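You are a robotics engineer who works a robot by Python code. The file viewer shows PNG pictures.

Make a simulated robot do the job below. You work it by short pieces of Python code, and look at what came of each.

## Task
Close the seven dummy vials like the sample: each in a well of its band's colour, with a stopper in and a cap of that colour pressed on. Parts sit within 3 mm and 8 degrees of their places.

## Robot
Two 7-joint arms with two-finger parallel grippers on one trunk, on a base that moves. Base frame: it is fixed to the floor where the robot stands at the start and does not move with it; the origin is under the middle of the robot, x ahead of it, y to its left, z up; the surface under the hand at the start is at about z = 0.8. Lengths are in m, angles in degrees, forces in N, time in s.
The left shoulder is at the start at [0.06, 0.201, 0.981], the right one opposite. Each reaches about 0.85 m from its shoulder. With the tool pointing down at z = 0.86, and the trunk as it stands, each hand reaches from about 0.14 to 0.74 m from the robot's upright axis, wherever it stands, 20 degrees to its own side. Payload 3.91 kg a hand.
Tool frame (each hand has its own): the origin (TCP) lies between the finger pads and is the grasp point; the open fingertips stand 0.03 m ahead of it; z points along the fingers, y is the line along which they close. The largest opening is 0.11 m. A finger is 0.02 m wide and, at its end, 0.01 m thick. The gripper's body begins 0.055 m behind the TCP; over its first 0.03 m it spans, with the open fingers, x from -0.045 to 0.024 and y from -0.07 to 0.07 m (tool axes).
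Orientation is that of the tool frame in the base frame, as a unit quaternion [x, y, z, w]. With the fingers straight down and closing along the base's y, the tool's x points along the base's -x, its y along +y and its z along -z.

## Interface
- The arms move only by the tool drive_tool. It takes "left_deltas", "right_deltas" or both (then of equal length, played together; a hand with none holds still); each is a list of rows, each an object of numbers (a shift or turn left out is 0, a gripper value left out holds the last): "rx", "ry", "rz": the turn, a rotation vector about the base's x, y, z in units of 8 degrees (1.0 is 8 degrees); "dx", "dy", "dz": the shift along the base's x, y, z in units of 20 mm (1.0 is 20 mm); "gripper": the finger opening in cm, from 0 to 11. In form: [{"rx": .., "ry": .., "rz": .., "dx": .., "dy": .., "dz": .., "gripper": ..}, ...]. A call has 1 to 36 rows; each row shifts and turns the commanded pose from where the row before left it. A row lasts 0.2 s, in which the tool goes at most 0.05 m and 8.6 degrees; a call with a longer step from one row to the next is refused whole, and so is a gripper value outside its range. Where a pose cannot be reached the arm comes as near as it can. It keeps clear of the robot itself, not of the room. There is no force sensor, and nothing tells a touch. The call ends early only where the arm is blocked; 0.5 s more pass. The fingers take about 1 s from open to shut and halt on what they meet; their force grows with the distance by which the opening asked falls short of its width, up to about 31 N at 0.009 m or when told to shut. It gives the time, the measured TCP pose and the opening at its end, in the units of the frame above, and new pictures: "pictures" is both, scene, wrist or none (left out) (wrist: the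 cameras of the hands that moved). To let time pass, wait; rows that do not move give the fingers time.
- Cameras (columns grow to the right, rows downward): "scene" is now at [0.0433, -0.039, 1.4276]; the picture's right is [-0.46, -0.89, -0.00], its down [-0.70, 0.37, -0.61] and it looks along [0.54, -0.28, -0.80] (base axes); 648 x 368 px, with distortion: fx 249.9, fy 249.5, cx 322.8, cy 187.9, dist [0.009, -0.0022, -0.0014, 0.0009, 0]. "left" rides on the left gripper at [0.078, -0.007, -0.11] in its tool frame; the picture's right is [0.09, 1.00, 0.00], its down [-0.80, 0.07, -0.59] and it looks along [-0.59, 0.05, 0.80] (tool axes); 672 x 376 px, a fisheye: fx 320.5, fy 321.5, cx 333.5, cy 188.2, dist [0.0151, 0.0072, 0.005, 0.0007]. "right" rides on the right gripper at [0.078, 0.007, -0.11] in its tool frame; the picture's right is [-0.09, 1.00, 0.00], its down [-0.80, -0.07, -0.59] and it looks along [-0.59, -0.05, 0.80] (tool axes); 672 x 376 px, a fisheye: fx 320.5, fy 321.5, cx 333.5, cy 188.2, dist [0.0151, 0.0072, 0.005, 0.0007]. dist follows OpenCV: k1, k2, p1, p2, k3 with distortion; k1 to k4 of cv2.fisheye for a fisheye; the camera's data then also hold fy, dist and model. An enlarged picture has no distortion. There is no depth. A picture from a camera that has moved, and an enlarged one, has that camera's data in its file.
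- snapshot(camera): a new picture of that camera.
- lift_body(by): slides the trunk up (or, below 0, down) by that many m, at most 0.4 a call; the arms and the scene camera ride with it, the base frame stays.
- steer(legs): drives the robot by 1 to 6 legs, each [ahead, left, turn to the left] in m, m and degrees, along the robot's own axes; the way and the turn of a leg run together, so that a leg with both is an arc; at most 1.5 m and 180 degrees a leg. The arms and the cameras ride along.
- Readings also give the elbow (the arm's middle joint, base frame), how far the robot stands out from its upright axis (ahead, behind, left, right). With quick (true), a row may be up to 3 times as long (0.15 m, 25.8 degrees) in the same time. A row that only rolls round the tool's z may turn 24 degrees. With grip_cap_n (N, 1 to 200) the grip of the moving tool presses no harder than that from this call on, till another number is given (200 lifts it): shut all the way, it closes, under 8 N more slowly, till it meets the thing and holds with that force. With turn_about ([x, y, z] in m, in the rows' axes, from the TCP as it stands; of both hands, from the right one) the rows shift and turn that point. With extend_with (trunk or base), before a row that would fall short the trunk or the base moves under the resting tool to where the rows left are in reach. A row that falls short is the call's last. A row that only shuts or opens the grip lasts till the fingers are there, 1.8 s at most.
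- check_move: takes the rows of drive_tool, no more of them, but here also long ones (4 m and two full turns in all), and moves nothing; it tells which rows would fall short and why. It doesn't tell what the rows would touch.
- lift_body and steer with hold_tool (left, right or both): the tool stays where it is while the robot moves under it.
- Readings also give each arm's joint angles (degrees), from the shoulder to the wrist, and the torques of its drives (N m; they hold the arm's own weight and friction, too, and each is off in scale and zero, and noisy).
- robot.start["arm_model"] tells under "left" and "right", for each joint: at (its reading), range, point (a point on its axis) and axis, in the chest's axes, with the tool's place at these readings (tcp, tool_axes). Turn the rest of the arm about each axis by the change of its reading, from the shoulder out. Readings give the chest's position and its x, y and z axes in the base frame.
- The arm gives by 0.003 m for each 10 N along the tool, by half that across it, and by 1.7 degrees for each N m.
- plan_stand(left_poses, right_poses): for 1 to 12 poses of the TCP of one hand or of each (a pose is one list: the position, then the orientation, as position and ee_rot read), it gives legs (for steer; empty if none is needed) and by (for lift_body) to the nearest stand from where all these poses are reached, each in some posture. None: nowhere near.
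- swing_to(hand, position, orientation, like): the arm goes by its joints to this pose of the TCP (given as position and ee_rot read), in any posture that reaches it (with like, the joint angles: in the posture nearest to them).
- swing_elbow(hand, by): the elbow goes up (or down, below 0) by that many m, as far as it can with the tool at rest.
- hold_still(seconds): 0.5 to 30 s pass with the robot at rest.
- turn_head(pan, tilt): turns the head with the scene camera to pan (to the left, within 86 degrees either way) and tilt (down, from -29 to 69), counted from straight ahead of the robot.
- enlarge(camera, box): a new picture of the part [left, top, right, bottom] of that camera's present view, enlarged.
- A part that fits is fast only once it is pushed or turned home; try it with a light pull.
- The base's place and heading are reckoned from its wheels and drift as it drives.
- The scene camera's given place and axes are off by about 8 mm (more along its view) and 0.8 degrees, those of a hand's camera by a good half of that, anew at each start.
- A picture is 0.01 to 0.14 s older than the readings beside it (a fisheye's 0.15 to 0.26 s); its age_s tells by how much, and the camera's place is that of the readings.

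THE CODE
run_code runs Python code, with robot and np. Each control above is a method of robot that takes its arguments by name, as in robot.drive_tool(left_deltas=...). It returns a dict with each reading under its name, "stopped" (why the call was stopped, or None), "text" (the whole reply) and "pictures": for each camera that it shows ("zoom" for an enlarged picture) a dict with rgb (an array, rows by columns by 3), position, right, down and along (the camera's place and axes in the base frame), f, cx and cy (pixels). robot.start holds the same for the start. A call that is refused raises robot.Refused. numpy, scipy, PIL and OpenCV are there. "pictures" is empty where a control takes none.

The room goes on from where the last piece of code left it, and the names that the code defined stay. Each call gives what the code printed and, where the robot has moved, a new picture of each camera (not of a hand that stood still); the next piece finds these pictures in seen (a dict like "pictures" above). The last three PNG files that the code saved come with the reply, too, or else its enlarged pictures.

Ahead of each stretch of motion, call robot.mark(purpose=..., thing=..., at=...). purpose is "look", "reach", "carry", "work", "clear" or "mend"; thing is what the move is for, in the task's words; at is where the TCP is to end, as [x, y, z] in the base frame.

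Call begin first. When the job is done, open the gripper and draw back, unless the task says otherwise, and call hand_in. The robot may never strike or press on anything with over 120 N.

Request:
begin()

```text
The code runs in /workdir/runs/start0.
time: 0.0
left_position: [0.3766, -0.0287, 1.0862]
left_ee_rot: [0.001, 1.0, 0.001, 0.0]
left_width: 0.1099
left_joint angles: [-47.0, 26.5, -2.1, 80.2, -13.1, 87.8, 47.2]
left_joint torques: [-3.15, -10.14, 1.91, -7.11, 0.04, 0.01, -0.07]
left_elbow: [0.1633, 0.2014, 1.3011]
right_position: [0.3406, -0.4327, 1.0757]
right_ee_rot: [0.0, 1.0, 0.0, -0.001]
right_width: 0.1102
right_joint angles: [-16.8, -2.2, -37.3, 87.4, -20.0, 87.2, -20.8]
right_joint torques: [-1.25, -2.56, 2.22, -5.9, 0.03, -0.01, 0.04]
right_elbow: [0.0483, -0.3212, 1.2973]
trunk travel left (down, up): [-0.425, 0.165]
robot x, y, heading: [-0.0021, -0.0009, -0.0]
stands out: [0.429, 0.287, 0.298, 0.503]
chest position: [0.0004, -0.0011, 0.9802]
chest axes: [[1.0, 0.0, -0.0012], [0.0, 1.0, 0.001], [0.0012, -0.001, 1.0]]
head pan, tilt: [-27.7, 52.6]
at 0 s; pictures: scene, right, left
```

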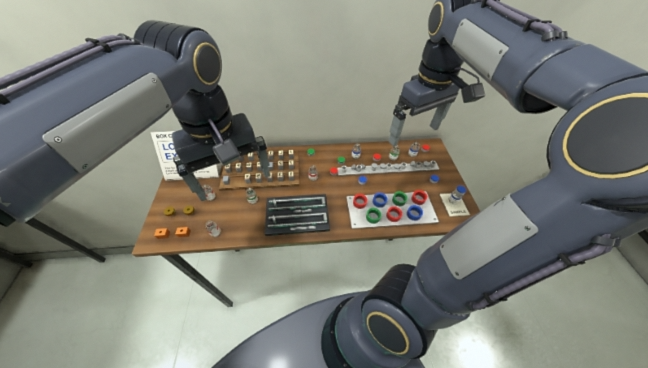

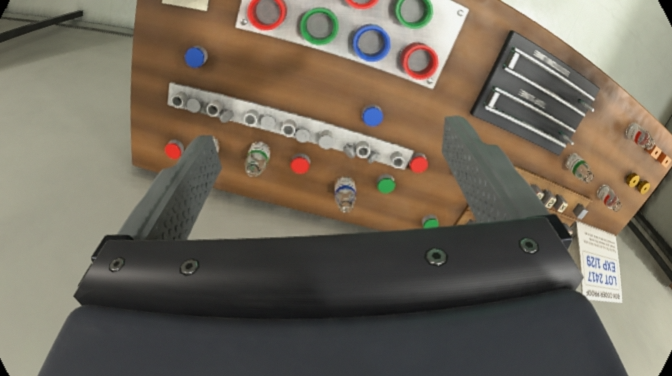

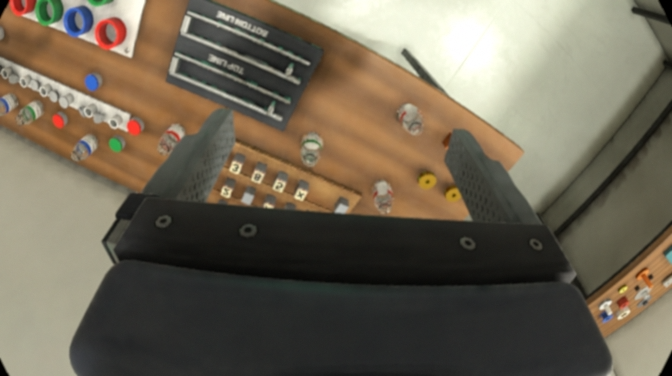

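```python
import numpy as np, cv2
from PIL import Image
print(robot.start.keys())
for k,v in robot.start['pictures'].items():
    print(k,{a:(b if a!='rgb' else b.shape) for a,b in v.items()})
print(robot.start['arm_model'])
Z={}
for n,box in dict(a=[320,130,480,230],b=[130,130,330,260],c=[410,170,490,225]).items():
    r=robot.enlarge(camera='scene',box=box)
    Z[n]=r['pictures']['zoom']
    print(r['text']); print({a:(b if a!='rgb' else b.shape) for a,b in Z[n].items()})
```

```text
dict_keys(['stopped', 'text', 'time', 'left_position', 'left_ee_rot', 'left_width', 'left_joint angles', 'left_joint torques', 'left_elbow', 'right_position', 'right_ee_rot', 'right_width', 'right_joint angles', 'right_joint torques', 'right_elbow', 'trunk travel left (down, up)', 'robot x, y, heading', 'stands out', 'chest position', 'chest axes', 'head pan, tilt', 'pictures', 'arm_model'])
scene {'position': array([ 0.0433, -0.039 ,  1.4276]), 'right': array([-4.649e-01, -8.853e-01, -3.000e-04]), 'down': array([-0.7042,  0.37  , -0.606 ]), 'along': array([ 0.5366, -0.2816, -0.7954]), 'f': 249.9, 'cx': 322.8, 'cy': 187.9, 'fy': 249.5, 'dist': array([ 0.009 , -0.0022, -0.0014,  0.0009,  0.    ]), 'model': 'radial', 'age_s': 0.031, 'rgb': (368, 648, 3)}
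right {'position': array([ 0.2622, -0.4268,  1.1852]), 'right': array([0.0883, 0.9961, 0.0026]), 'down': array([ 0.8022, -0.0727,  0.5926]), 'along': array([ 0.5904, -0.0502, -0.8055]), 'f': 320.5, 'cx': 333.5, 'cy': 188.2, 'fy': 321.5, 'dist': array([0.0151, 0.0072, 0.005 , 0.0007]), 'model': 'fisheye', 'age_s': 0.224, 'rgb': (376, 672, 3)}
left {'position': array([ 0.2982, -0.0371,  1.1954]), 'right': array([-8.850e-02,  9.961e-01,  6.000e-04]), 'down': array([0.8013, 0.0708, 0.5941]), 'along': array([ 0.5918,  0.053 , -0.8044]), 'f': 320.5, 'cx': 333.5, 'cy': 188.2, 'fy': 321.5, 'dist': array([0.0151, 0.0072, 0.005 , 0.0007]), 'model': 'fisheye', 'age_s': 0.23, 'rgb': (376, 672, 3)}
{'left': {'at': [-47.0, 26.53, -2.13, 80.23, -13.1, 87.75, 47.16], 'range': [[-129.0, 129.0], [-84.0, 118.0], [-147.0, 147.0], [2.0, 152.0], [-164.0, 164.0], [-115.0, 115.0], [-172.0, 172.0]], 'point': [[0.059, 0.147, -0.151], [0.0588, 0.2024, 0.0001], [0.0896, 0.2024, 0.0967], [0.1614, 0.2027, 0.3222], [0.2292, 0.1295, 0.3184], [0.3734, -0.026, 0.3105], [0.3735, -0.026, 0.2405]], 'axis': [[-0.0011, 0.3438, 0.9391], [0.7316, 0.6404, -0.2336], [-0.3034, -0.0009, -0.9529], [0.7085, 0.6685, -0.2262], [-0.6794, 0.7328, 0.0375], [0.7333, 0.6799, 0.0003], [-0.0014, 0.001, 1.0]], 'slides': [False, False, False, False, False, False, False], 'tcp': [0.3736, -0.0262, 0.1055], 'tool_axes': [[-1.0, 0.0, -0.0014], [0.0, 1.0, -0.001], [0.0014, -0.001, -1.0]]}, 'right': {'at': [-16.84, -2.15, -37.34, 87.35, -20.04, 87.21, -20.84], 'range': [[-129.0, 129.0], [-84.0, 118.0], [-147.0, 147.0], [2.0, 152.0], [-164.0, 164.0], [-115.0, 115.0], [-172.0, 172.0]], 'point': [[0.059, -0.1454, -0.1507], [0.0588, -0.2005, 0.0005], [0.055, -0.2361, 0.0953], [0.0463, -0.3194, 0.3166], [0.1395, -0.3549, 0.3119], [0.3375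, -0.4303, 0.3019], [0.3376, -0.4304, 0.2319]], 'axis': [[0.0011, 0.342, -0.9397], [-0.2901, 0.8994, 0.327], [-0.0371, -0.352, 0.9353], [0.3494, 0.8723, 0.3421], [0.9335, -0.3554, -0.0473], [0.3558, 0.9346, -0.0002], [0.0012, -0.0007, -1.0]], 'slides': [False, False, False, False, False, False, False], 'tcp': [0.3378, -0.4305, 0.0969], 'tool_axes': [[-1.0, 0.0001, -0.0012], [0.0001, 1.0, -0.0007], [0.0012, -0.0007, -1.0]]}}
3.72 times; it has an f, cx and cy of its own
{'position': array([ 0.0433, -0.039 ,  1.4276]), 'right': array([-4.649e-01, -8.853e-01, -3.000e-04]), 'down': array([-0.7042,  0.37  , -0.606 ]), 'along': array([ 0.5366, -0.2816, -0.7954]), 'f': 929.0, 'cx': 38.3, 'cy': 215.2, 'age_s': 0.031, 'rgb': (372, 648, 3)}
2.86 times; it has an f, cx and cy of its own
{'position': array([ 0.0433, -0.039 ,  1.4276]), 'right': array([-4.649e-01, -8.853e-01, -3.000e-04]), 'down': array([-0.7042,  0.37  , -0.606 ]), 'along': array([ 0.5366, -0.2816, -0.7954]), 'f': 714.2, 'cx': 588.6, 'cy': 165.4, 'age_s': 0.031, 'rgb': (372, 648, 3)}
6.77 times; it has an f, cx and cy of its own
{'position': array([ 0.0433, -0.039 ,  1.4276]), 'right': array([-4.649e-01, -8.853e-01, -3.000e-04]), 'down': array([-0.7042,  0.37  , -0.606 ]), 'along': array([ 0.5366, -0.2816, -0.7954]), 'f': 1690.8, 'cx': -533.4, 'cy': 120.7, 'age_s': 0.031, 'rgb': (372, 648, 3)}
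at 0 s; pictures: 002_zoom.png, 003_zoom.png, 004_zoom.png
```

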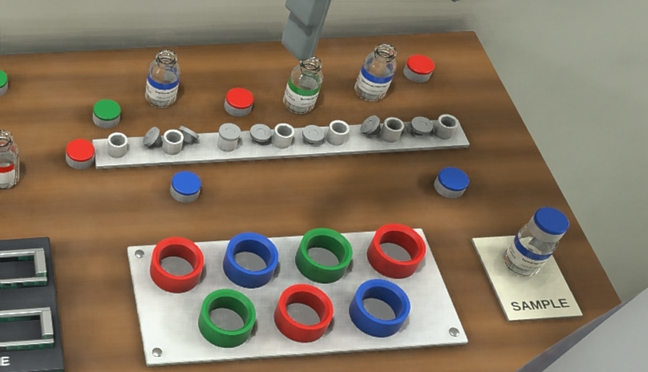

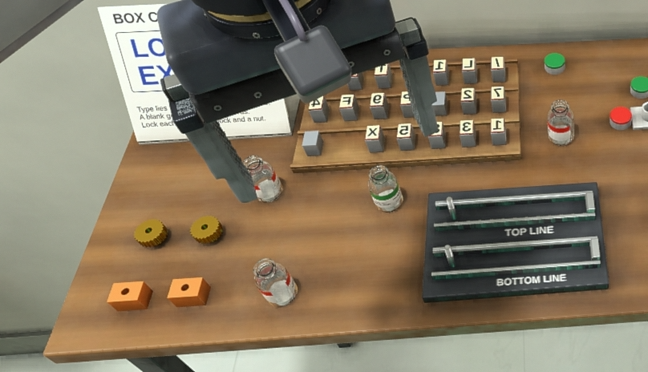

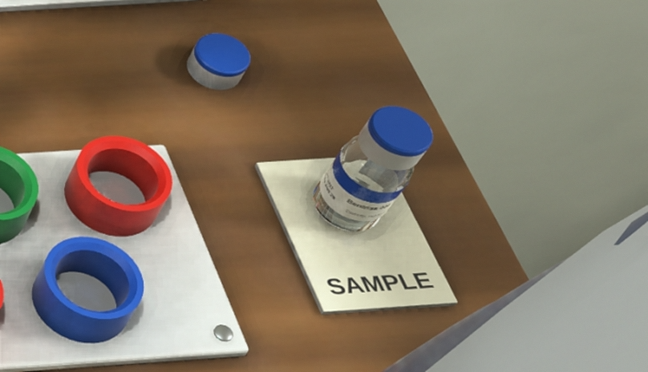

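```python
def zoom(cam,box,name=None,show=True):
    r=robot.enlarge(camera=cam,box=box)
    p=r['pictures']['zoom']
    if name: Z[name]=p
    return p
zoom('scene',[325,145,390,190],'s1');zoom('scene',[385,140,450,185],'s2');zoom('right',[160,70,300,180],'r1')
```

```text
at 0 s; pictures: 005_zoom.png, 006_zoom.png, 007_zoom.png
```

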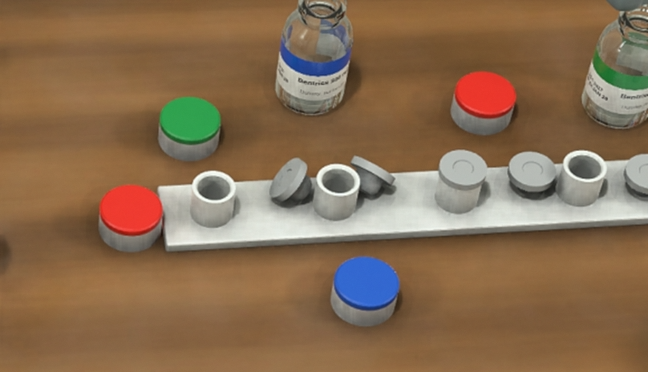

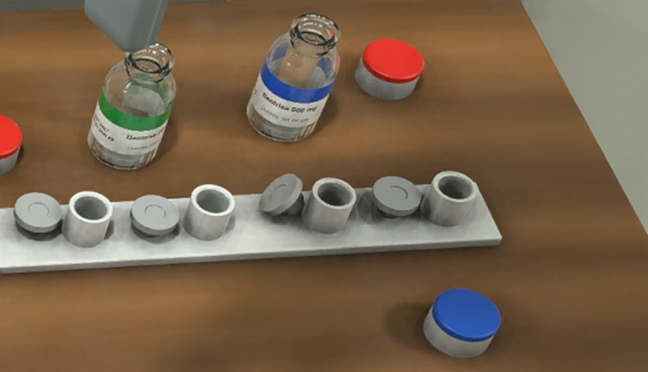

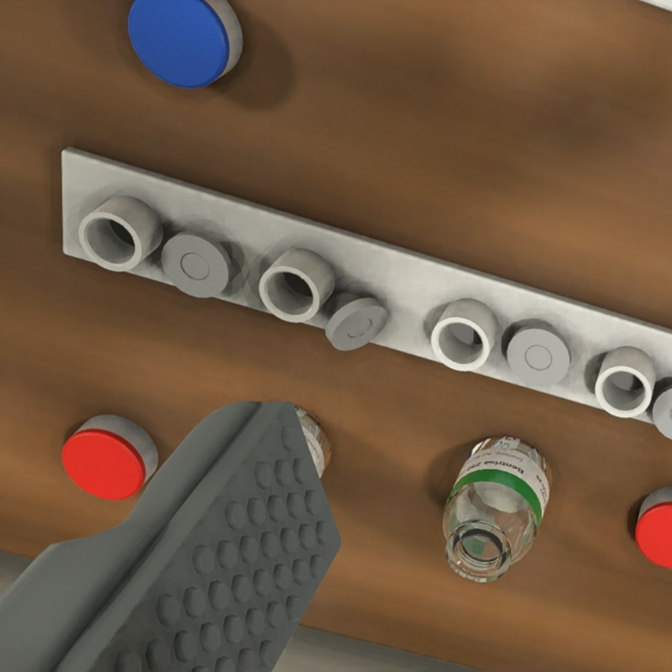

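```python
zoom('right',[280,90,440,220],'r2');zoom('right',[220,0,480,100],'r3');zoom('left',[280,90,470,230],'l1')
```

```text
at 0 s; pictures: 008_zoom.png, 009_zoom.png, 010_zoom.png
```

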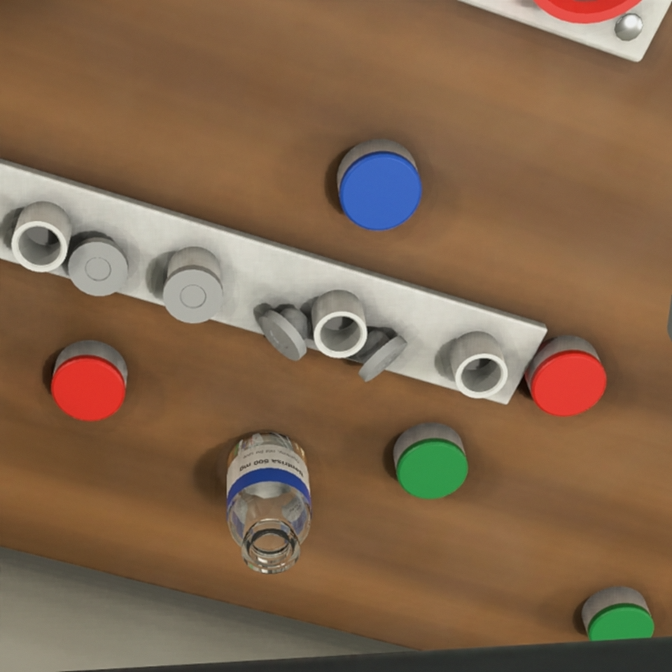

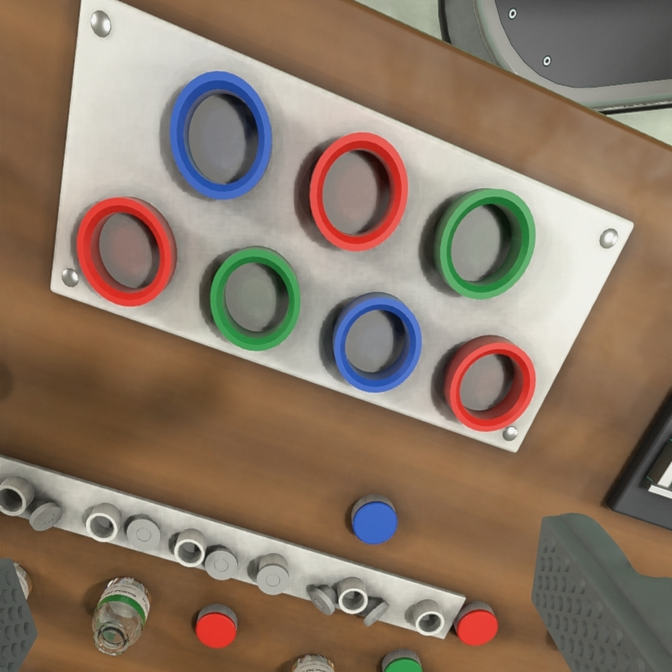

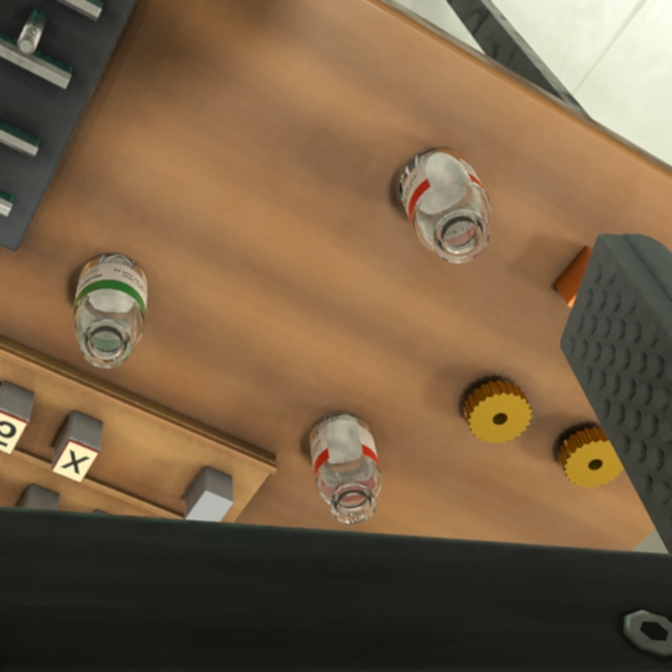

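```python
def ray(p,u,v):
    if 'dist' in p and p.get('model')=='fisheye':
        K=np.array([[p['f'],0,p['cx']],[0,p['fy'],p['cy']],[0,0,1.]])
        x,y=cv2.fisheye.undistortPoints(np.array([[[u,v]]],float),K,np.array(p['dist'],float))[0,0]
    elif 'dist' in p:
        K=np.array([[p['f'],0,p['cx']],[0,p['fy'],p['cy']],[0,0,1.]])
        x,y=cv2.undistortPoints(np.array([[[u,v]]],float),K,np.array(p['dist'],float))[0,0]
    else:
        x=(u-p['cx'])/p['f'];y=(v-p['cy'])/p['f']
    d=x*p['right']+y*p['down']+p['along']
    return np.array(p['position']),d/np.linalg.norm(d)
def onz(p,u,v,z):
    o,d=ray(p,u,v); return o+d*(z-o[2])/d[2]
def proj(p,X):
    X=np.atleast_2d(X)-p['position']
    c=np.stack([X@p['right'],X@p['down'],X@p['along']],1)
    if 'dist' in p:
        K=np.array([[p['f'],0,p['cx']],[0,p['fy'],p['cy']],[0,0,1.]])
        if p.get('model')=='fisheye':
            return cv2.fisheye.projectPoints(c[None],np.zeros(3),np.zeros(3),K,np.array(p['dist'],float))[0][0]
        return cv2.projectPoints(c,np.zeros(3),np.zeros(3),K,np.array(p['dist'],float))[0][:,0]
    return c[:,:2]/c[:,2:]*p['f']+[p['cx'],p['cy']]
def tri(obs):
    A=np.zeros((3,3));b=np.zeros(3);R=[]
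    for p,u,v in obs:
        o,d=ray(p,u,v);M=np.eye(3)-np.outer(d,d);A+=M;b+=M@o;R.append((o,M))
    X=np.linalg.solve(A,b)
    return X,[round(float(np.linalg.norm(M@(X-o))*1000),1) for o,M in R]
np.set_printoptions(precision=4,suppress=True,linewidth=150)
T={
'H1':[(Z['s1'],213,185),(Z['r2'],481,374)],
'H2':[(Z['s1'],338,178),(Z['r2'],340,331)],
'S3':[(Z['s1'],462,167),(Z['r2'],193,296)],
'S4':[(Z['s1'],532,169),(Z['r2'],98,268)],
'H4':[(Z['s1'],584,165),(Z['r2'],40,245)],
'S5':[(Z['s2'],155,214),(Z['r1'],538,356)],
'H5':[(Z['s2'],212,198),(Z['r1'],461,343)],
'H6':[(Z['s2'],333,191),(Z['r1'],290,292)],
'S7':[(Z['s2'],397,194),(Z['r1'],195,266)],
'H7':[(Z['s2'],454,185),(Z['r1'],112,240)],
'capR1':[(Z['s1'],130,208),(Z['r2'],568,382)],
'capG1':[(Z['s1'],190,119),(Z['r2'],432,467)],
'capB1':[(Z['s1'],366,283),(Z['r2'],380,191)],
'capR2':[(Z['s1'],485,93),(Z['r2'],88,387)],
'capR3':[(Z['s2'],393,60),(Z['r1'],103,464)],
'capB2':[(Z['s2'],467,314),(Z['r1'],178,37)],
'stripc1':[(Z['s1'],165,246),(Z['r2'],546,325)],
'stripc2':[(Z['s2'],501,238),(Z['r1'],63,150)],
'vG':[(Z['s2'],150,58),(Z['r1'],478,553)],
'wR1':[(Z['a'],177,258),(Z['r3'],492,385)],
'wB1':[(Z['a'],251,254),(Z['r3'],378,344)],
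'wG1':[(Z['a'],325,249),(Z['r3'],255,299)],
'wR2':[(Z['a'],398,245),(Z['r3'],122,252)],
'wG2':[(Z['a'],226,312),(Z['r3'],488,244)],
'wR3':[(Z['a'],305,307),(Z['r3'],360,191)],
'wB2':[(Z['a'],381,302),(Z['r3'],220,135)],
'plc':[(Z['a'],127,247),(Z['r3'],517,451)],
}
for k,o in T.items(): print(k,*tri(o))
zoom('scene',[335,155,385,183],'s3');zoom('right',[335,130,405,180],'r4');zoom('right',[185,85,255,135],'r5')
```

```text
H1 [ 0.4986 -0.3571  0.8148] [0.7, 0.7]
H2 [ 0.4793 -0.4043  0.8127] [1.3, 1.3]
S3 [ 0.462  -0.4523  0.8119] [1.1, 1.1]
S4 [ 0.454  -0.4834  0.8024] [1.4, 1.4]
H4 [ 0.4423 -0.5002  0.807 ] [1.9, 1.9]
S5 [ 0.4316 -0.5273  0.7988] [1.9, 1.9]
H5 [ 0.423  -0.5486  0.8053] [2.7, 2.7]
H6 [ 0.4029 -0.5964  0.8046] [3.7, 3.7]
S7 [ 0.3947 -0.6269  0.7959] [3.4, 3.4]
H7 [ 0.382  -0.6431  0.8053] [4.1, 4.1]
capR1 [ 0.509  -0.3253  0.8075] [0.5, 0.5]
capG1 [ 0.5423 -0.3722  0.8056] [0.1, 0.1]
capB1 [ 0.434  -0.3893  0.8042] [1.2, 1.2]
capR2 [ 0.5024 -0.4947  0.7978] [0.9, 0.9]
capR3 [ 0.4677 -0.6956  0.7798] [2.9, 2.9]
capB2 [ 0.3295 -0.6037  0.8012] [4.3, 4.3]
stripc1 [ 0.4913 -0.332   0.7983] [0.9, 0.9]
stripc2 [ 0.3588 -0.6546  0.7904] [4.4, 4.4]
vG [ 0.4823 -0.553   0.8327] [0.8, 0.8]
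wR1 [ 0.3596 -0.3311  0.8224] [3.0, 3.0]
wB1 [ 0.3366 -0.3869  0.82  ] [3.4, 3.4]
wG1 [ 0.3129 -0.4435  0.8193] [4.2, 4.2]
wR2 [ 0.2895 -0.5008  0.817 ] [5.0, 5.0]
wG2 [ 0.2999 -0.3376  0.8225] [3.8, 3.8]
wR3 [ 0.2755 -0.3937  0.8228] [4.0, 4.0]
wB2 [ 0.2522 -0.45    0.8214] [5.0, 5.0]
plc [ 0.3998 -0.3098  0.8027] [1.7, 1.7]
at 0 s; pictures: 011_zoom.png, 012_zoom.png, 013_zoom.png
```

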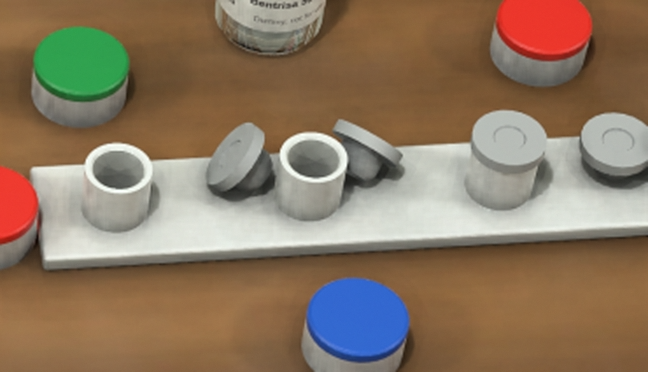

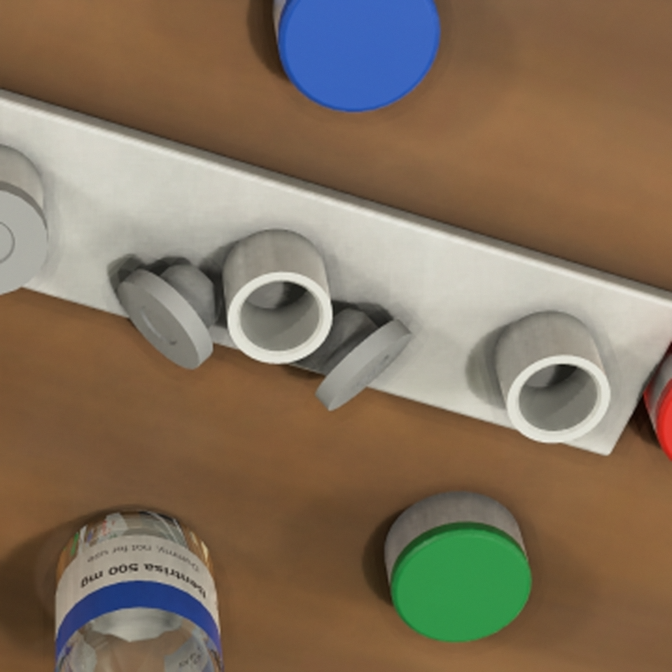

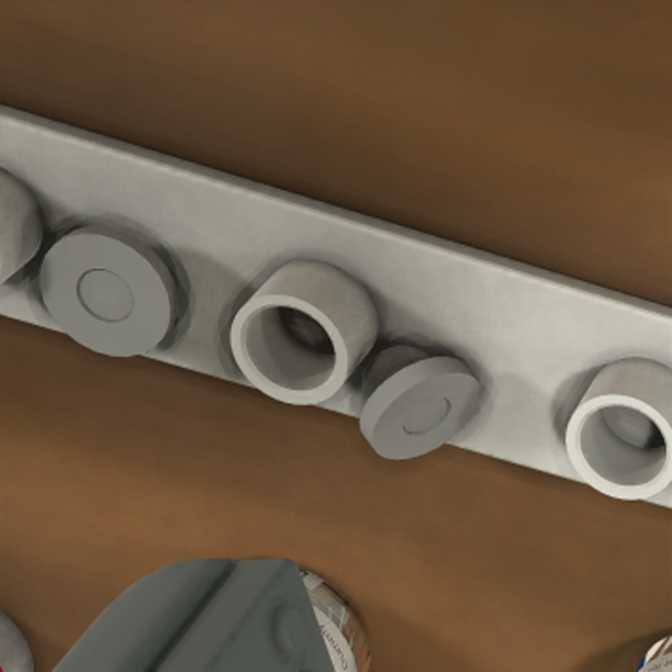

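```python
zoom('right',[90,120,230,260],'fr1');zoom('right',[420,100,560,240],'fr2');zoom('scene',[375,70,465,160],'fs1')
```

```text
at 0 s; pictures: 014_zoom.png, 015_zoom.png, 016_zoom.png
```

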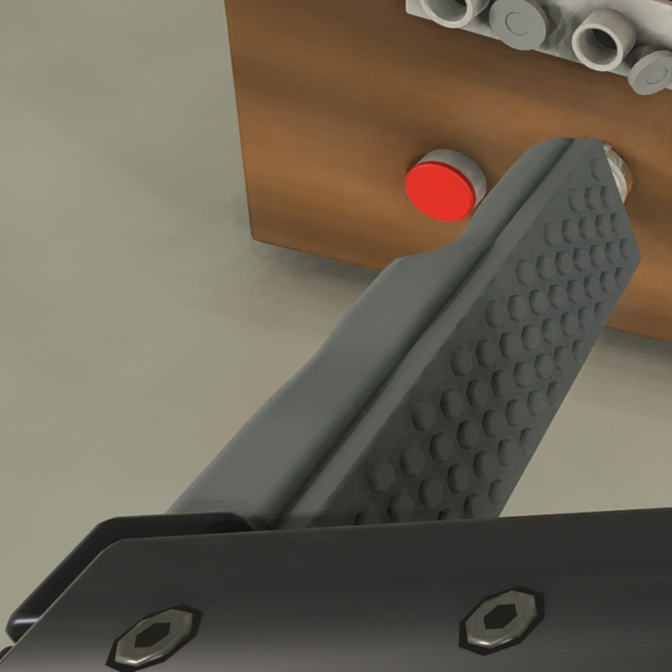

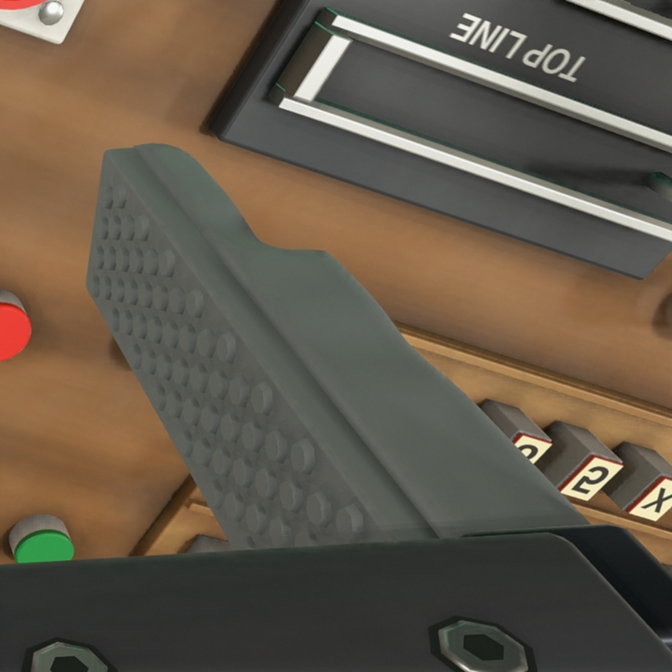

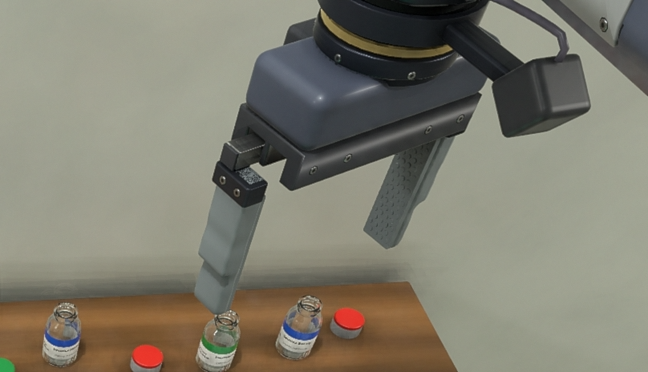

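```python
zoom('left',[120,90,260,230],'fl1');zoom('left',[420,110,560,250],'fl2');zoom('scene',[160,110,290,210],'fs2')
```

```text
at 0 s; pictures: 017_zoom.png, 018_zoom.png, 019_zoom.png
```

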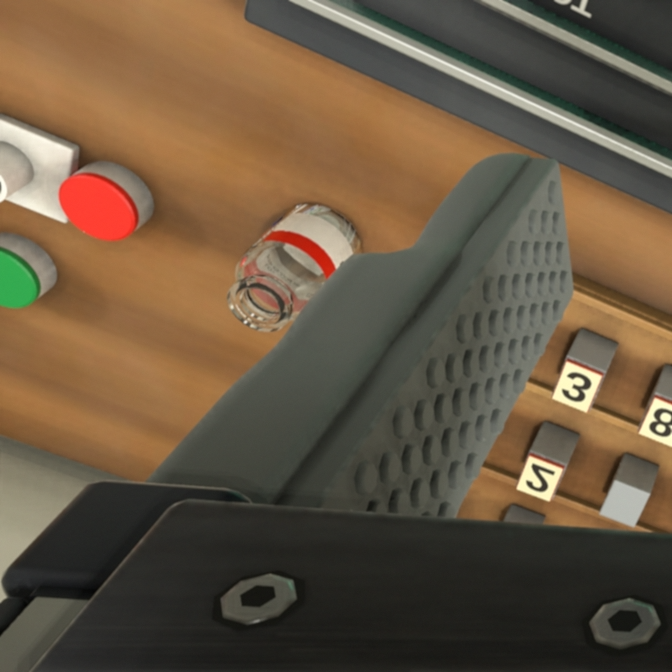

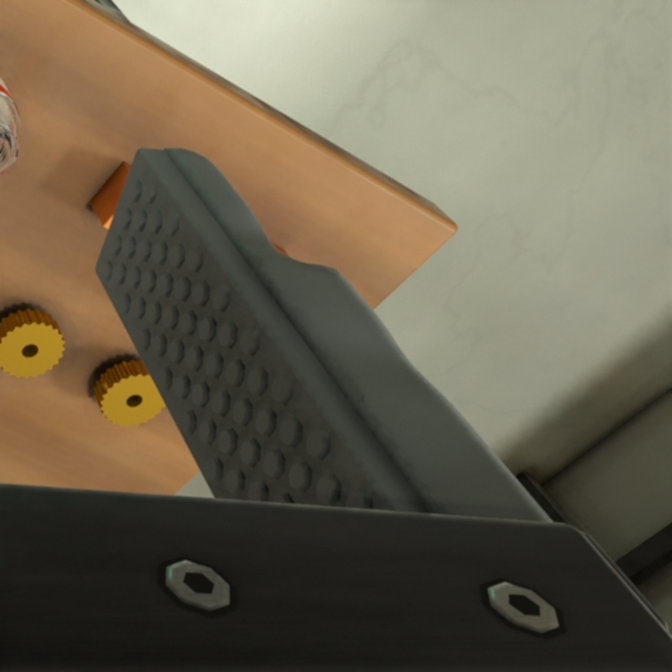

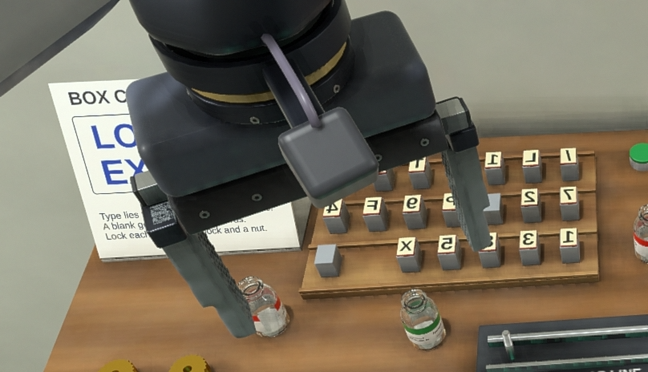

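```python
from scipy.spatial.transform import Rotation as Rot
from scipy.optimize import least_squares
st=robot.start
def pose(r,h): return np.array(r[h+'_position'],float),Rot.from_quat(r[h+'_ee_rot']).as_matrix()
for h,ns in (('right',('fr1','fr2')),('left',('fl1','fl2'))):
    t,R=pose(st,h);w=st[h+'_width']
    p=st['pictures'][h]
    print(h,t,'cam in tool',R.T@(p['position']-t),R.T@p['right'],R.T@p['down'],R.T@p['along'])
    for n,s in zip(ns,(-1,1)):
        pts=np.array([[0.01,s*w/2,0.03],[-0.01,s*w/2,0.03],[0.01,s*(w/2+.01),0.03],[0.01,s*w/2,-0.03],[-0.01,s*w/2,-0.01]])
        print(n,proj(Z[n],t+pts@R.T).round(1).tolist())
print(st['right_position'],st['right_ee_rot'],st['right_joint angles'])
t,R=pose(st,'right');w=.11
for s in(-1,1):
    pts=np.array([[0.01,s*w/2,0.03],[-0.01,s*w/2,0.03],[0.01,s*(w/2+.01),0.03],[-0.01,s*(w/2+.01),0.03]])
    print(proj(Z['fs1'],t+pts@R.T).round(1).tolist())
```

```text
right [ 0.3406 -0.4327  1.0757] cam in tool [ 0.0786  0.0059 -0.1093] [-0.0883  0.9961 -0.0028] [-0.801  -0.0727 -0.5942] [-0.592  -0.0502  0.8043]
fr1 [[650.6, 164.7], [689.3, 280.2], [582.5, 170.3], [479.6, 452.1], [608.0, 459.7]]
fr2 [[99.3, 179.0], [81.5, 308.9], [176.4, 172.7], [297.2, 464.2], [180.6, 490.3]]
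left [ 0.3766 -0.0287  1.0862] cam in tool [ 0.0784 -0.0083 -0.1092] [0.0905 0.9959 0.0014] [-0.8012  0.0736 -0.594 ] [-0.5917  0.0526  0.8045]
fl1 [[535.8, 217.8], [552.7, 352.0], [456.1, 211.1], [340.0, 512.9], [454.5, 539.8]]
fl2 [[102.7, 201.5], [60.6, 323.3], [174.4, 207.5], [290.5, 505.1], [150.0, 513.0]]
[0.3406, -0.4327, 1.0757] [0.0, 1.0, 0.0, -0.001] [-16.8, -2.2, -37.3, 87.4, -20.0, 87.2, -20.8]
[[390.7, 244.3], [366.1, 224.2], [404.1, 238.9], [379.3, 219.0]]
[[234.6, 306.9], [211.6, 284.5], [219.6, 312.9], [196.7, 290.3]]
at 0 s; pictures: none, as the robot has not moved
```

```python
zoom('left',[0,0,160,160],'l2');zoom('left',[160,0,340,140],'l3');zoom('right',[460,20,620,180],'r6')
```

```text
at 0 s; pictures: 020_zoom.png, 021_zoom.png, 022_zoom.png
```

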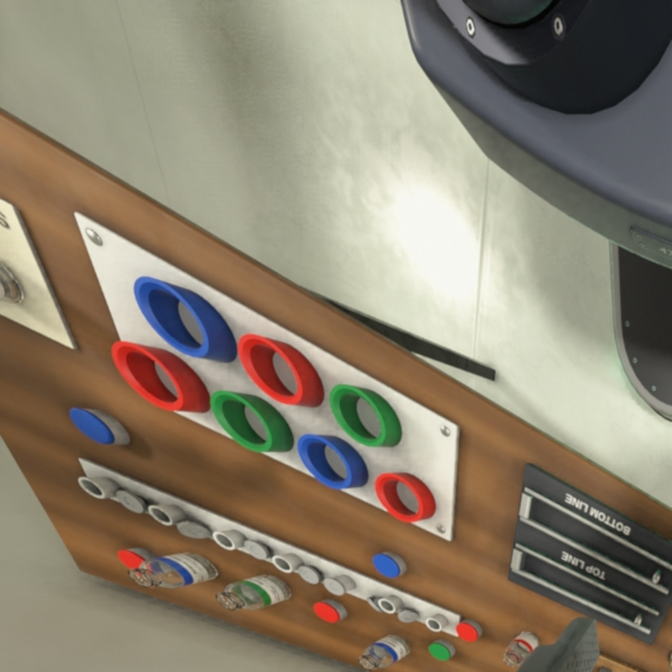

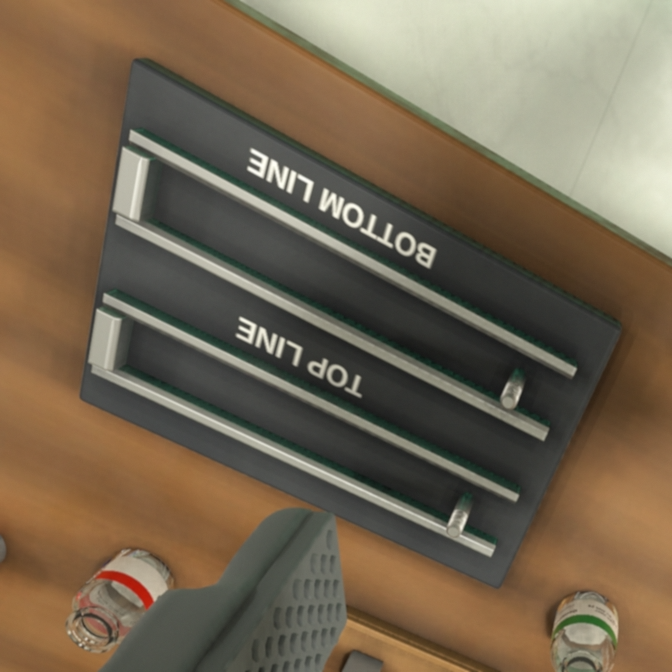

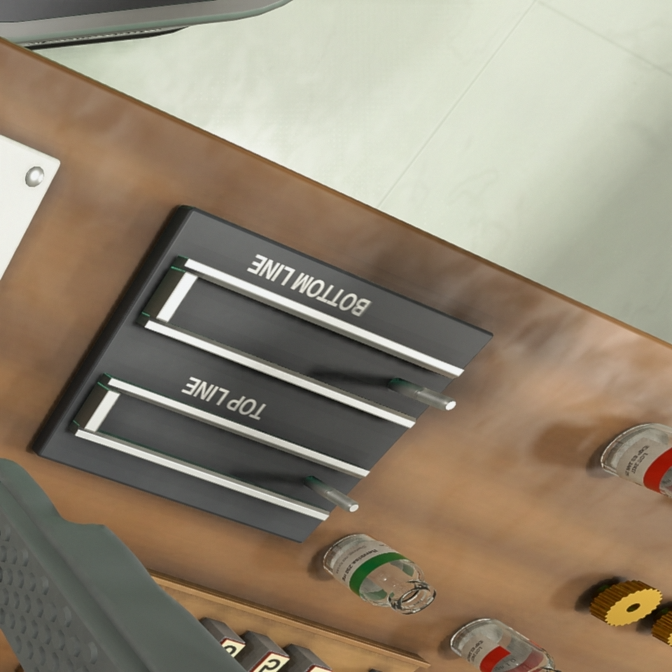

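```python
zoom('scene',[340,180,445,235],'s4');zoom('scene',[245,180,345,240],'s5');zoom('scene',[145,178,260,245],'s6')
```

```text
at 0 s; pictures: 023_zoom.png, 024_zoom.png, 025_zoom.png
```

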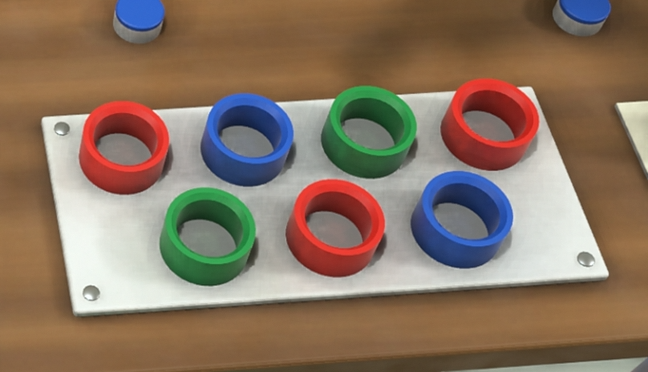

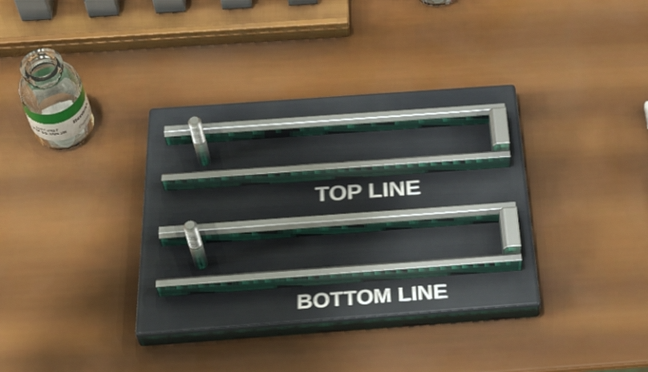

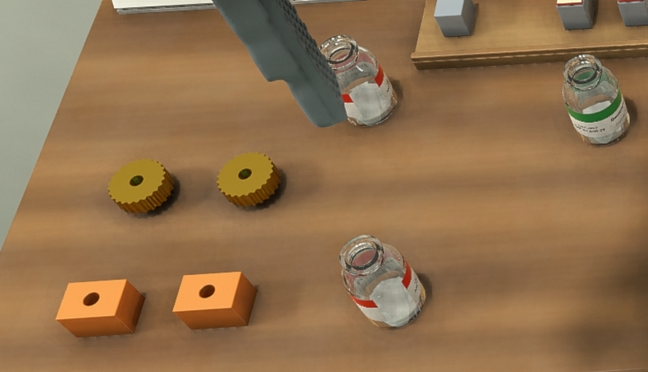

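```python
zoom('scene',[290,138,370,188],'s7');zoom('right',[545,110,672,230],'r7');zoom('right',[155,0,265,70],'r8')
```

```text
at 0 s; pictures: 026_zoom.png, 027_zoom.png, 028_zoom.png
```

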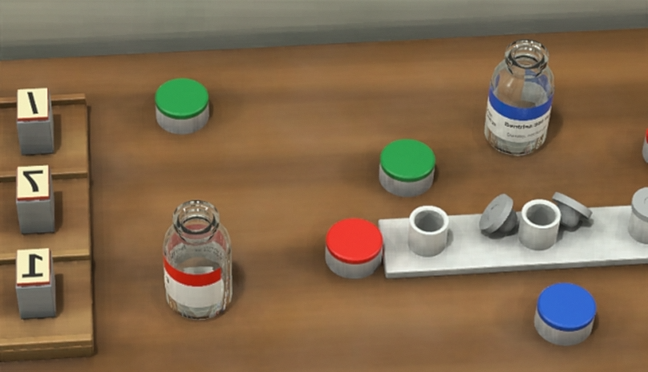

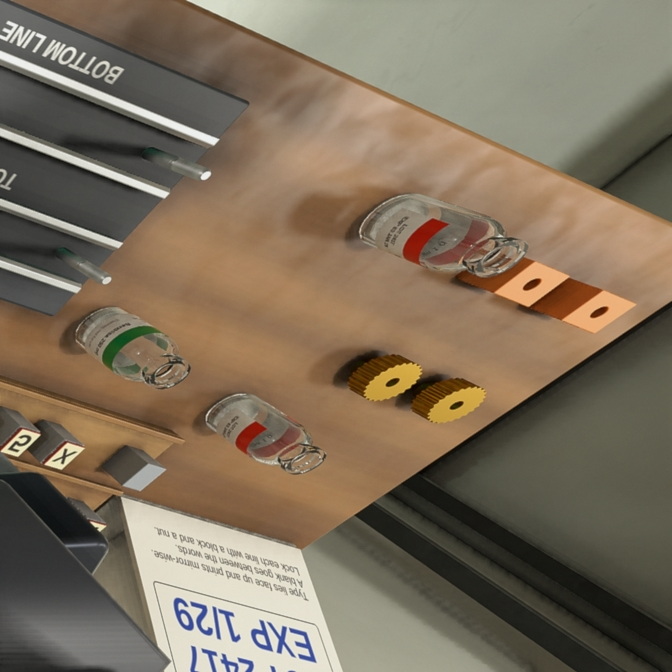

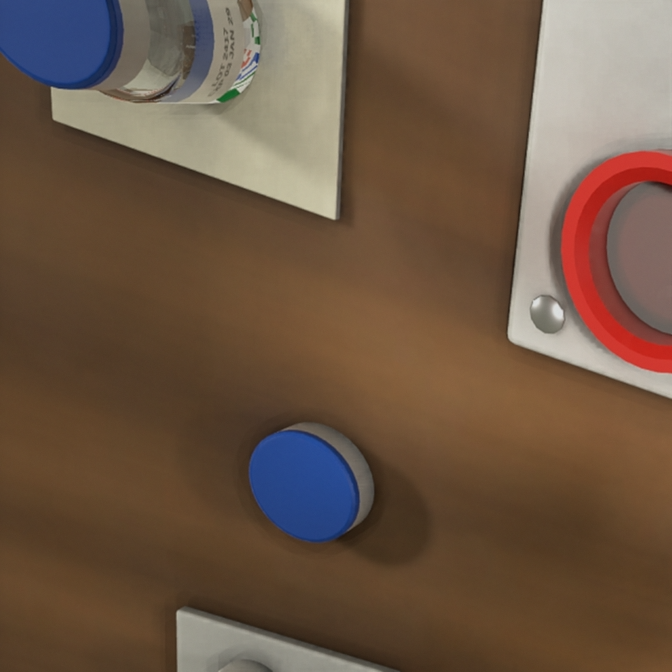

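```python
CAMOF={}
for n in Z:
    CAMOF[n]='right' if n.startswith(('r','fr')) else 'left' if n.startswith(('l','fl')) else 'scene'
OBS=[] # (img, landmark,u,v,sigma px)
def add(img,d,s=1.5):
    for k,(u,v) in d.items(): OBS.append((img,k,u,v,s))
add('s1',dict(H1=(213,185),H2=(338,178),S3=(462,167),S4=(532,169),H4=(584,165),cR1=(130,207),cG1=(190,118),cB1=(366,281),cR2=(485,92),st1=(165,246),st3=(158,187)))
add('s2',dict(S5=(155,214),H5=(212,198),H6=(333,191),S7=(397,194),H7=(454,185),cR3=(393,59),cB2=(467,313),st2=(501,238),H4=(90,207),S4=(37,211)))
add('r2',dict(H1=(481,374),H2=(340,331),S3=(193,296),S4=(98,268),H4=(40,245),cR1=(568,383),cG1=(432,468),cB1=(380,192),cR2=(88,388),st1=(546,325),st3=(508,403),sc_a=(629,27)))
add('r1',dict(S5=(538,356),H5=(461,343),H6=(290,292),S7=(195,266),H7=(112,240),cR3=(102,465),st2=(63,150),H4=(623,389)))
add('r8',dict(cB2=(302,486),sc_d=(547,314),st2=(178,610),pl_d=(509,339)))
add('r3',dict(wR1=(492,385),wB1=(378,344),wG1=(255,299),wR2=(122,252),wG2=(488,244),wR3=(360,191),wB2=(220,135),sc_a=(511,433),sc_b=(609,238),sc_c=(101,24),sc_d=(70,277),pl_a=(517,451),pl_b=(633,223),pl_d=(51,290)),1.2)
add('s4',dict(wR1=(126,133),wB1=(249,125),wG1=(372,117),wR2=(494,110),wG2=(209,222),wR3=(337,214),wB2=(465,206),sc_a=(62,128),sc_b=(91,293),sc_c=(586,259),pl_a=(42,117),pl_b=(75,314),pl_c=(608,276),pl_d=(531,87)))
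add('l2',dict(sc_a=(440,528),sc_b=(445,431),sc_c=(94,236),pl_a=(452,540),pl_b=(458,425),pl_c=(75,212),cB1=(386,565),cR1=(468,631),cG1=(440,651),cR2=(327,612),H1=(435,623),H2=(388,605),H4=(284,564),H5=(226,540),H6=(161,515),H7=(92,488),cB2=(91,427),st2=(79,458)),1.2)
add('l3',dict(pin1=(509,401),pin2=(454,531),ch1=(81,398),ch2=(498,586)))
add('r6',dict(pin1=(450,405),pin2=(353,507),nut1=(633,607),sc_b=(35,177),pl_b=(59,160),vG1=(414,598)))
add('r7',dict(pin1=(206,175),pin2=(107,281),nut1=(392,382),nut2=(457,405),bl1=(533,285),bl2=(599,313),vG1=(168,373),vR2=(304,460),vR1=(499,258)),2)
add('s5',dict(pin1=(190,226),pin2=(195,122),ch1=(513,86),ch2=(150,110),vG1=(41,62)))
add('s6',dict(nut1=(245,174),nut2=(136,181),bl1=(207,291),bl2=(91,299),vG1=(583,68),vR1=(361,253),vR2=(337,49)))
add('l1',dict(nut1=(499,419),nut2=(595,464),vG1=(105,346),vR1=(463,238),vR2=(354,505)),2)
add('s7',dict(vR3=(196,213),vB1=(528,52),cG2=(181,96),cG1=(408,158),cR1=(354,238)),2)
add('fl1',dict(vR3=(258,304),cR1=(98,206)),2)
add('r2',dict(vB1=(271,549)),2); add('r1',dict(vG2=(477,555)),2); add('s2',dict(vG2=(151,57),vB2=(316,30)),2)
FOBS=[] # img, hand, width, (sx,sy), u,v
FOBS+=[('fr1','right',.11,(1,-1),603,140),('fr1','right',.11,(-1,-1),641,260),('fr2','right',.11,(1,1),105,152),('fr2','right',.11,(-1,1),87,287)]
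FOBS+=[('fl1','left',.11,(1,-1),555,160),('fl1','left',.11,(-1,-1),574,290),('fl2','left',.11,(1,1),138,150),('fl2','left',.11,(-1,1),96,268)]
TOOL={n:pose(st,CAMOF[n]) for n in Z if CAMOF[n]!='scene'}
def zgroup(k):
    if k[0]=='H' and k[1:].isdigit(): return 'zH'
    if k in('S4','S5','S7'): return 'zS'
    if k[0]=='c' and k[1] in 'RGB': return 'zc'
    if k[0]=='w': return 'zw'
    if k[0]=='v' and k[1] in 'RGB': return 'zv'
    for g in('sc_','pl_','st','pin','nut','bl','ch'):
        if k.startswith(g): return 'z'+g
    return None
CAL={c:np.zeros(6) for c in('scene','right','left')}
def corr(p,c):
    M=np.stack([p['right'],p['down'],p['along']],1)
    U,_,Vt=np.linalg.svd(M);M=U@Vt
    M2=M@Rot.from_rotvec(c[3:]).as_matrix()
    q=dict(p);q['position']=p['position']+M@c[:3];q['right'],q['down'],q['along']=M2.T
    return q
def C(n): return corr(Z[n],CAL[CAMOF[n]])
LM={};FP=np.array([0.0105,0.0,0.03])
def BA(verbose=True):
    global FP,ZG
    names=sorted({o[1] for o in OBS})
    for k in names:
        if k not in LM:
            ob=[(C(o[0]),o[2],o[3]) for o in OBS if o[1]==k]
            cams={tuple(np.round(o[0]['position'],2)) for o in ob}
            LM[k]=tri(ob)[0] if len(cams)>1 else onz(*ob[0],0.82)
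    groups=sorted({zgroup(k) for k in names}-{None})
    x0=np.concatenate([CAL['scene'],CAL['right'],CAL['left'],FP,[np.mean([LM[k][2] for k in names if zgroup(k)==g]) for g in groups]]+[LM[k] for k in names])
    n0=21+len(groups);idx={k:i for i,k in enumerate(names)}
    imgs=sorted({o[0] for o in OBS});by={n:[o for o in OBS if o[0]==n] for n in imgs}
    gi=[(idx[k],groups.index(zgroup(k))) for k in names if zgroup(k)]
    def res(x,det=False):
        cal=dict(scene=x[:6],right=x[6:12],left=x[12:18]);fp=x[18:21];L=x[n0:].reshape(-1,3);r=[];D=[]
        for n in imgs:
            p=corr(Z[n],cal[CAMOF[n]]);o=by[n]
            e=proj(p,L[[idx[a[1]] for a in o]])-np.array([a[2:4] for a in o])
            r.append((e/np.array([[a[4]] for a in o])).ravel())
            if det:D+=[(n,a[1],ee.round(1)) for a,ee in zip(o,e)]
        for n,h,w,(sx,sy),u,v in FOBS:
            t,R=TOOL[n];e=proj(corr(Z[n],cal[h]),t+R@np.array([sx*fp[0],sy*(w/2+fp[1]),fp[2]]))[0]-[u,v]
            r.append(e/4)
            if det:D.append((n,(sx,sy),e.round(1)))
        r.append(np.array([L[i,2]-x[21+g] for i,g in gi])/0.0002)
        r.append(x[:6]/np.array([.005,.005,.008,.008,.008,.008]))
        for a in(6,12): r.append(x[a:a+6]/np.array([.003,.003,.005,.005,.005,.005]))
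        r.append((fp-[0.01,0,0.03])/[.001,.0007,.0005])
        return D if det else np.concatenate(r)
    s=least_squares(res,x0,loss='soft_l1',x_scale=0.001)
    x=s.x;CAL.update(scene=x[:6],right=x[6:12],left=x[12:18]);FP=x[18:21]
    for k in names: LM[k]=x[n0:].reshape(-1,3)[idx[k]]
    ZG=dict(zip(groups,x[21:n0].round(4)))
    sd=np.sqrt(np.diag(np.linalg.inv(s.jac.T@s.jac)))
    if verbose:
        print('cost',s.cost,len(s.fun))
        for i,c in enumerate(CAL):print(c,(CAL[c][:3]*1000).round(1),np.degrees(CAL[c][3:]).round(2),'sd',(sd[6*i:6*i+3]*1000).round(1),np.degrees(sd[6*i+3:6*i+6]).round(2))
        print(FP,{k:float(v) for k,v in ZG.items()})
        print([d for d in res(x,True) if np.abs(d[2]).max()>3])
BA()
for k in LM: print(k,LM[k])
```

```text
cost 39.76766140374731 362
scene [ 1.3 -1.8 -3.5] [-0.14  0.02 -0.27] sd [2.  2.4 1.9] [0.21 0.15 0.12]
right [ 3.8  2.8 10.7] [ 0.39 -0.21 -0.24] sd [0.5 0.8 2. ] [0.25 0.13 0.11]
left [-2.9  6.1  2. ] [-0.45 -0.28 -0.08] sd [0.5 0.8 2. ] [0.23 0.14 0.1 ]
[0.0094 0.0002 0.03  ] {'zH': 0.8165, 'zS': 0.8104, 'zbl': 0.8176, 'zc': 0.8086, 'zch': 0.8075, 'znut': 0.8144, 'zpin': 0.8432, 'zpl_': 0.8011, 'zsc_': 0.8042, 'zst': 0.8007, 'zv': 0.8496, 'zw': 0.825}
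[]
H1 [ 0.4974 -0.3577  0.8165]
H2 [ 0.4773 -0.4038  0.8165]
H4 [ 0.4384 -0.4958  0.8164]
H5 [ 0.4191 -0.5419  0.8165]
H6 [ 0.3993 -0.5879  0.8165]
H7 [ 0.3797 -0.6338  0.8165]
S3 [ 0.4587 -0.4499  0.8192]
S4 [ 0.4506 -0.48    0.8104]
S5 [ 0.4274 -0.5213  0.8104]
S7 [ 0.3908 -0.6159  0.8104]
bl1 [0.502  0.1528 0.8176]
bl2 [0.5238 0.2037 0.8176]
cB1 [ 0.4333 -0.3896  0.8086]
cB2 [ 0.3301 -0.5988  0.8086]
cG1 [ 0.5402 -0.3724  0.8086]
cG2 [ 0.6245 -0.2975  0.8086]
cR1 [ 0.5085 -0.3266  0.8086]
cR2 [ 0.4964 -0.4899  0.8086]
cR3 [ 0.4537 -0.6712  0.8086]
ch1 [ 0.4369 -0.2569  0.8075]
ch2 [ 0.5053 -0.0919  0.8075]
nut1 [0.5666 0.1251 0.8144]
nut2 [0.5882 0.1763 0.8144]
pin1 [ 0.4125 -0.0828  0.8432]
pin2 [ 0.4643 -0.1045  0.8432]
pl_a [ 0.4016 -0.3116  0.8012]
pl_b [ 0.301  -0.2698  0.8011]
pl_c [ 0.2038 -0.4998  0.8011]
pl_d [ 0.3043 -0.5417  0.8011]
sc_a [ 0.3905 -0.3167  0.8042]
sc_b [ 0.3059 -0.2807  0.8042]
sc_c [ 0.2151 -0.4943  0.8042]
sc_d [ 0.2998 -0.5304  0.8042]
st1 [ 0.4899 -0.3332  0.8007]
st2 [ 0.3577 -0.6462  0.8007]
st3 [ 0.5194 -0.3452  0.8007]
vB1 [ 0.5391 -0.4313  0.8496]
vB2 [ 0.4537 -0.6122  0.8496]
vG1 [ 0.5225 -0.052   0.8496]
vG2 [ 0.4729 -0.5429  0.8496]
vR1 [0.4652 0.0748 0.8496]
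vR2 [0.5941 0.0592 0.8496]
vR3 [ 0.5194 -0.2553  0.8496]
wB1 [ 0.3377 -0.3881  0.825 ]
wB2 [ 0.2549 -0.4505  0.825 ]
wG1 [ 0.3142 -0.4432  0.8251]
wG2 [ 0.302  -0.3402  0.825 ]
wR1 [ 0.3608 -0.3334  0.825 ]
wR2 [ 0.291  -0.4988  0.825 ]
wR3 [ 0.2783 -0.3949  0.8251]
at 0 s; pictures: none, as the robot has not moved
```

```python
def basis(a):
    a=np.array(a,float);a/=np.linalg.norm(a)
    e=np.cross(a,[0,0,1.]) if abs(a[2])<0.999 else np.array([1.,0,0]); e=e-a*(e@a); e/=np.linalg.norm(e)
    return e,np.cross(a,e),a
def circ(c,r,a=(0,0,1),n=72):
    e,f,a=basis(a);t=np.linspace(0,2*np.pi,n+1)
    return np.array(c)+r*(np.outer(np.cos(t),e)+np.outer(np.sin(t),f))
def draw(p,curves,crop=None,sc=1,col=(255,255,0)):
    im=p['rgb']
    x0=y0=0
    if crop is not None:
        x0,y0,x1,y1=[int(c) for c in crop];x0=max(x0,0);y0=max(y0,0);im=im[y0:y1,x0:x1]
    im=cv2.resize(np.ascontiguousarray(im),None,fx=sc,fy=sc,interpolation=cv2.INTER_CUBIC)
    for c in curves:
        cc=col
        if isinstance(c,tuple): c,cc=c
        uv=(proj(p,c)-[x0,y0]+.5)*sc-.5
        cv2.polylines(im,[np.round(np.clip(uv,-1e4,1e4)*16).astype(np.int32)],False,cc,1,cv2.LINE_AA,4)
    return im
def around(p,X,h=80):
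    u,v=proj(p,X)[0];return (u-h,v-h,u+h,v+h)
def save(ims,name,cols=None):
    if not isinstance(ims,list): ims=[ims]
    cols=cols or len(ims);H=max(i.shape[0] for i in ims);W=max(i.shape[1] for i in ims)
    rows=(len(ims)+cols-1)//cols;o=np.zeros((rows*H,cols*W,3),np.uint8)
    for k,i in enumerate(ims): o[k//cols*H:k//cols*H+i.shape[0],k%cols*W:k%cols*W+i.shape[1]]=i
    Image.fromarray(o).save(name)
def rev(top,prof,a=(0,0,1)):
    a=np.array(a,float);a/=np.linalg.norm(a)
    return [circ(np.array(top)-a*d,r,a) for d,r in prof]
VP=[(0,.01),(0,.0063),(.0035,.01),(.018,.015),(.052,.015)]
ims=[]
for n,k in(('s2','vG2'),('s2','vB2'),('r1','vG2'),('r7','vR1'),('r7','vG1'),('r2','vB1')):
    p=C(n);ims.append(draw(p,rev(LM[k],VP),around(p,LM[k]-[0,0,.026],95),2.5))
save(ims,'o1.png',3)
ims=[]
for n,k,pr in(('s3','H1',[(0,.009),(0,.007),(.0158,.009)]),('s3','S3',[(0,.0095),(.003,.0095)]),('s3','cG1',[(0,.0115),(.0115,.0115)]),('r4','H1',[(0,.009),(0,.007),(.0158,.009)]),('r5','S7',[(0,.0095),(.003,.0095)]),('r4','cG1',[(0,.0115),(.0115,.0115)])):
    p=C(n);ims.append(draw(p,rev(LM[k],pr),around(p,LM[k]-[0,0,.005],95),2.5))
save(ims,'o2.png',3)
ims=[]
for n,k in(('s4','wR3'),('r3','wB1'),('r8','wR2')):
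    p=C(n);ims.append(draw(p,rev(LM[k],[(0,.022),(0,.019),(.003,.0165),(.024,.022)]),around(p,LM[k]-[0,0,.01],110),2.2))
save(ims,'o3.png',3)
```

```text
at 0 s; pictures: o1.png, o2.png, o3.png
```

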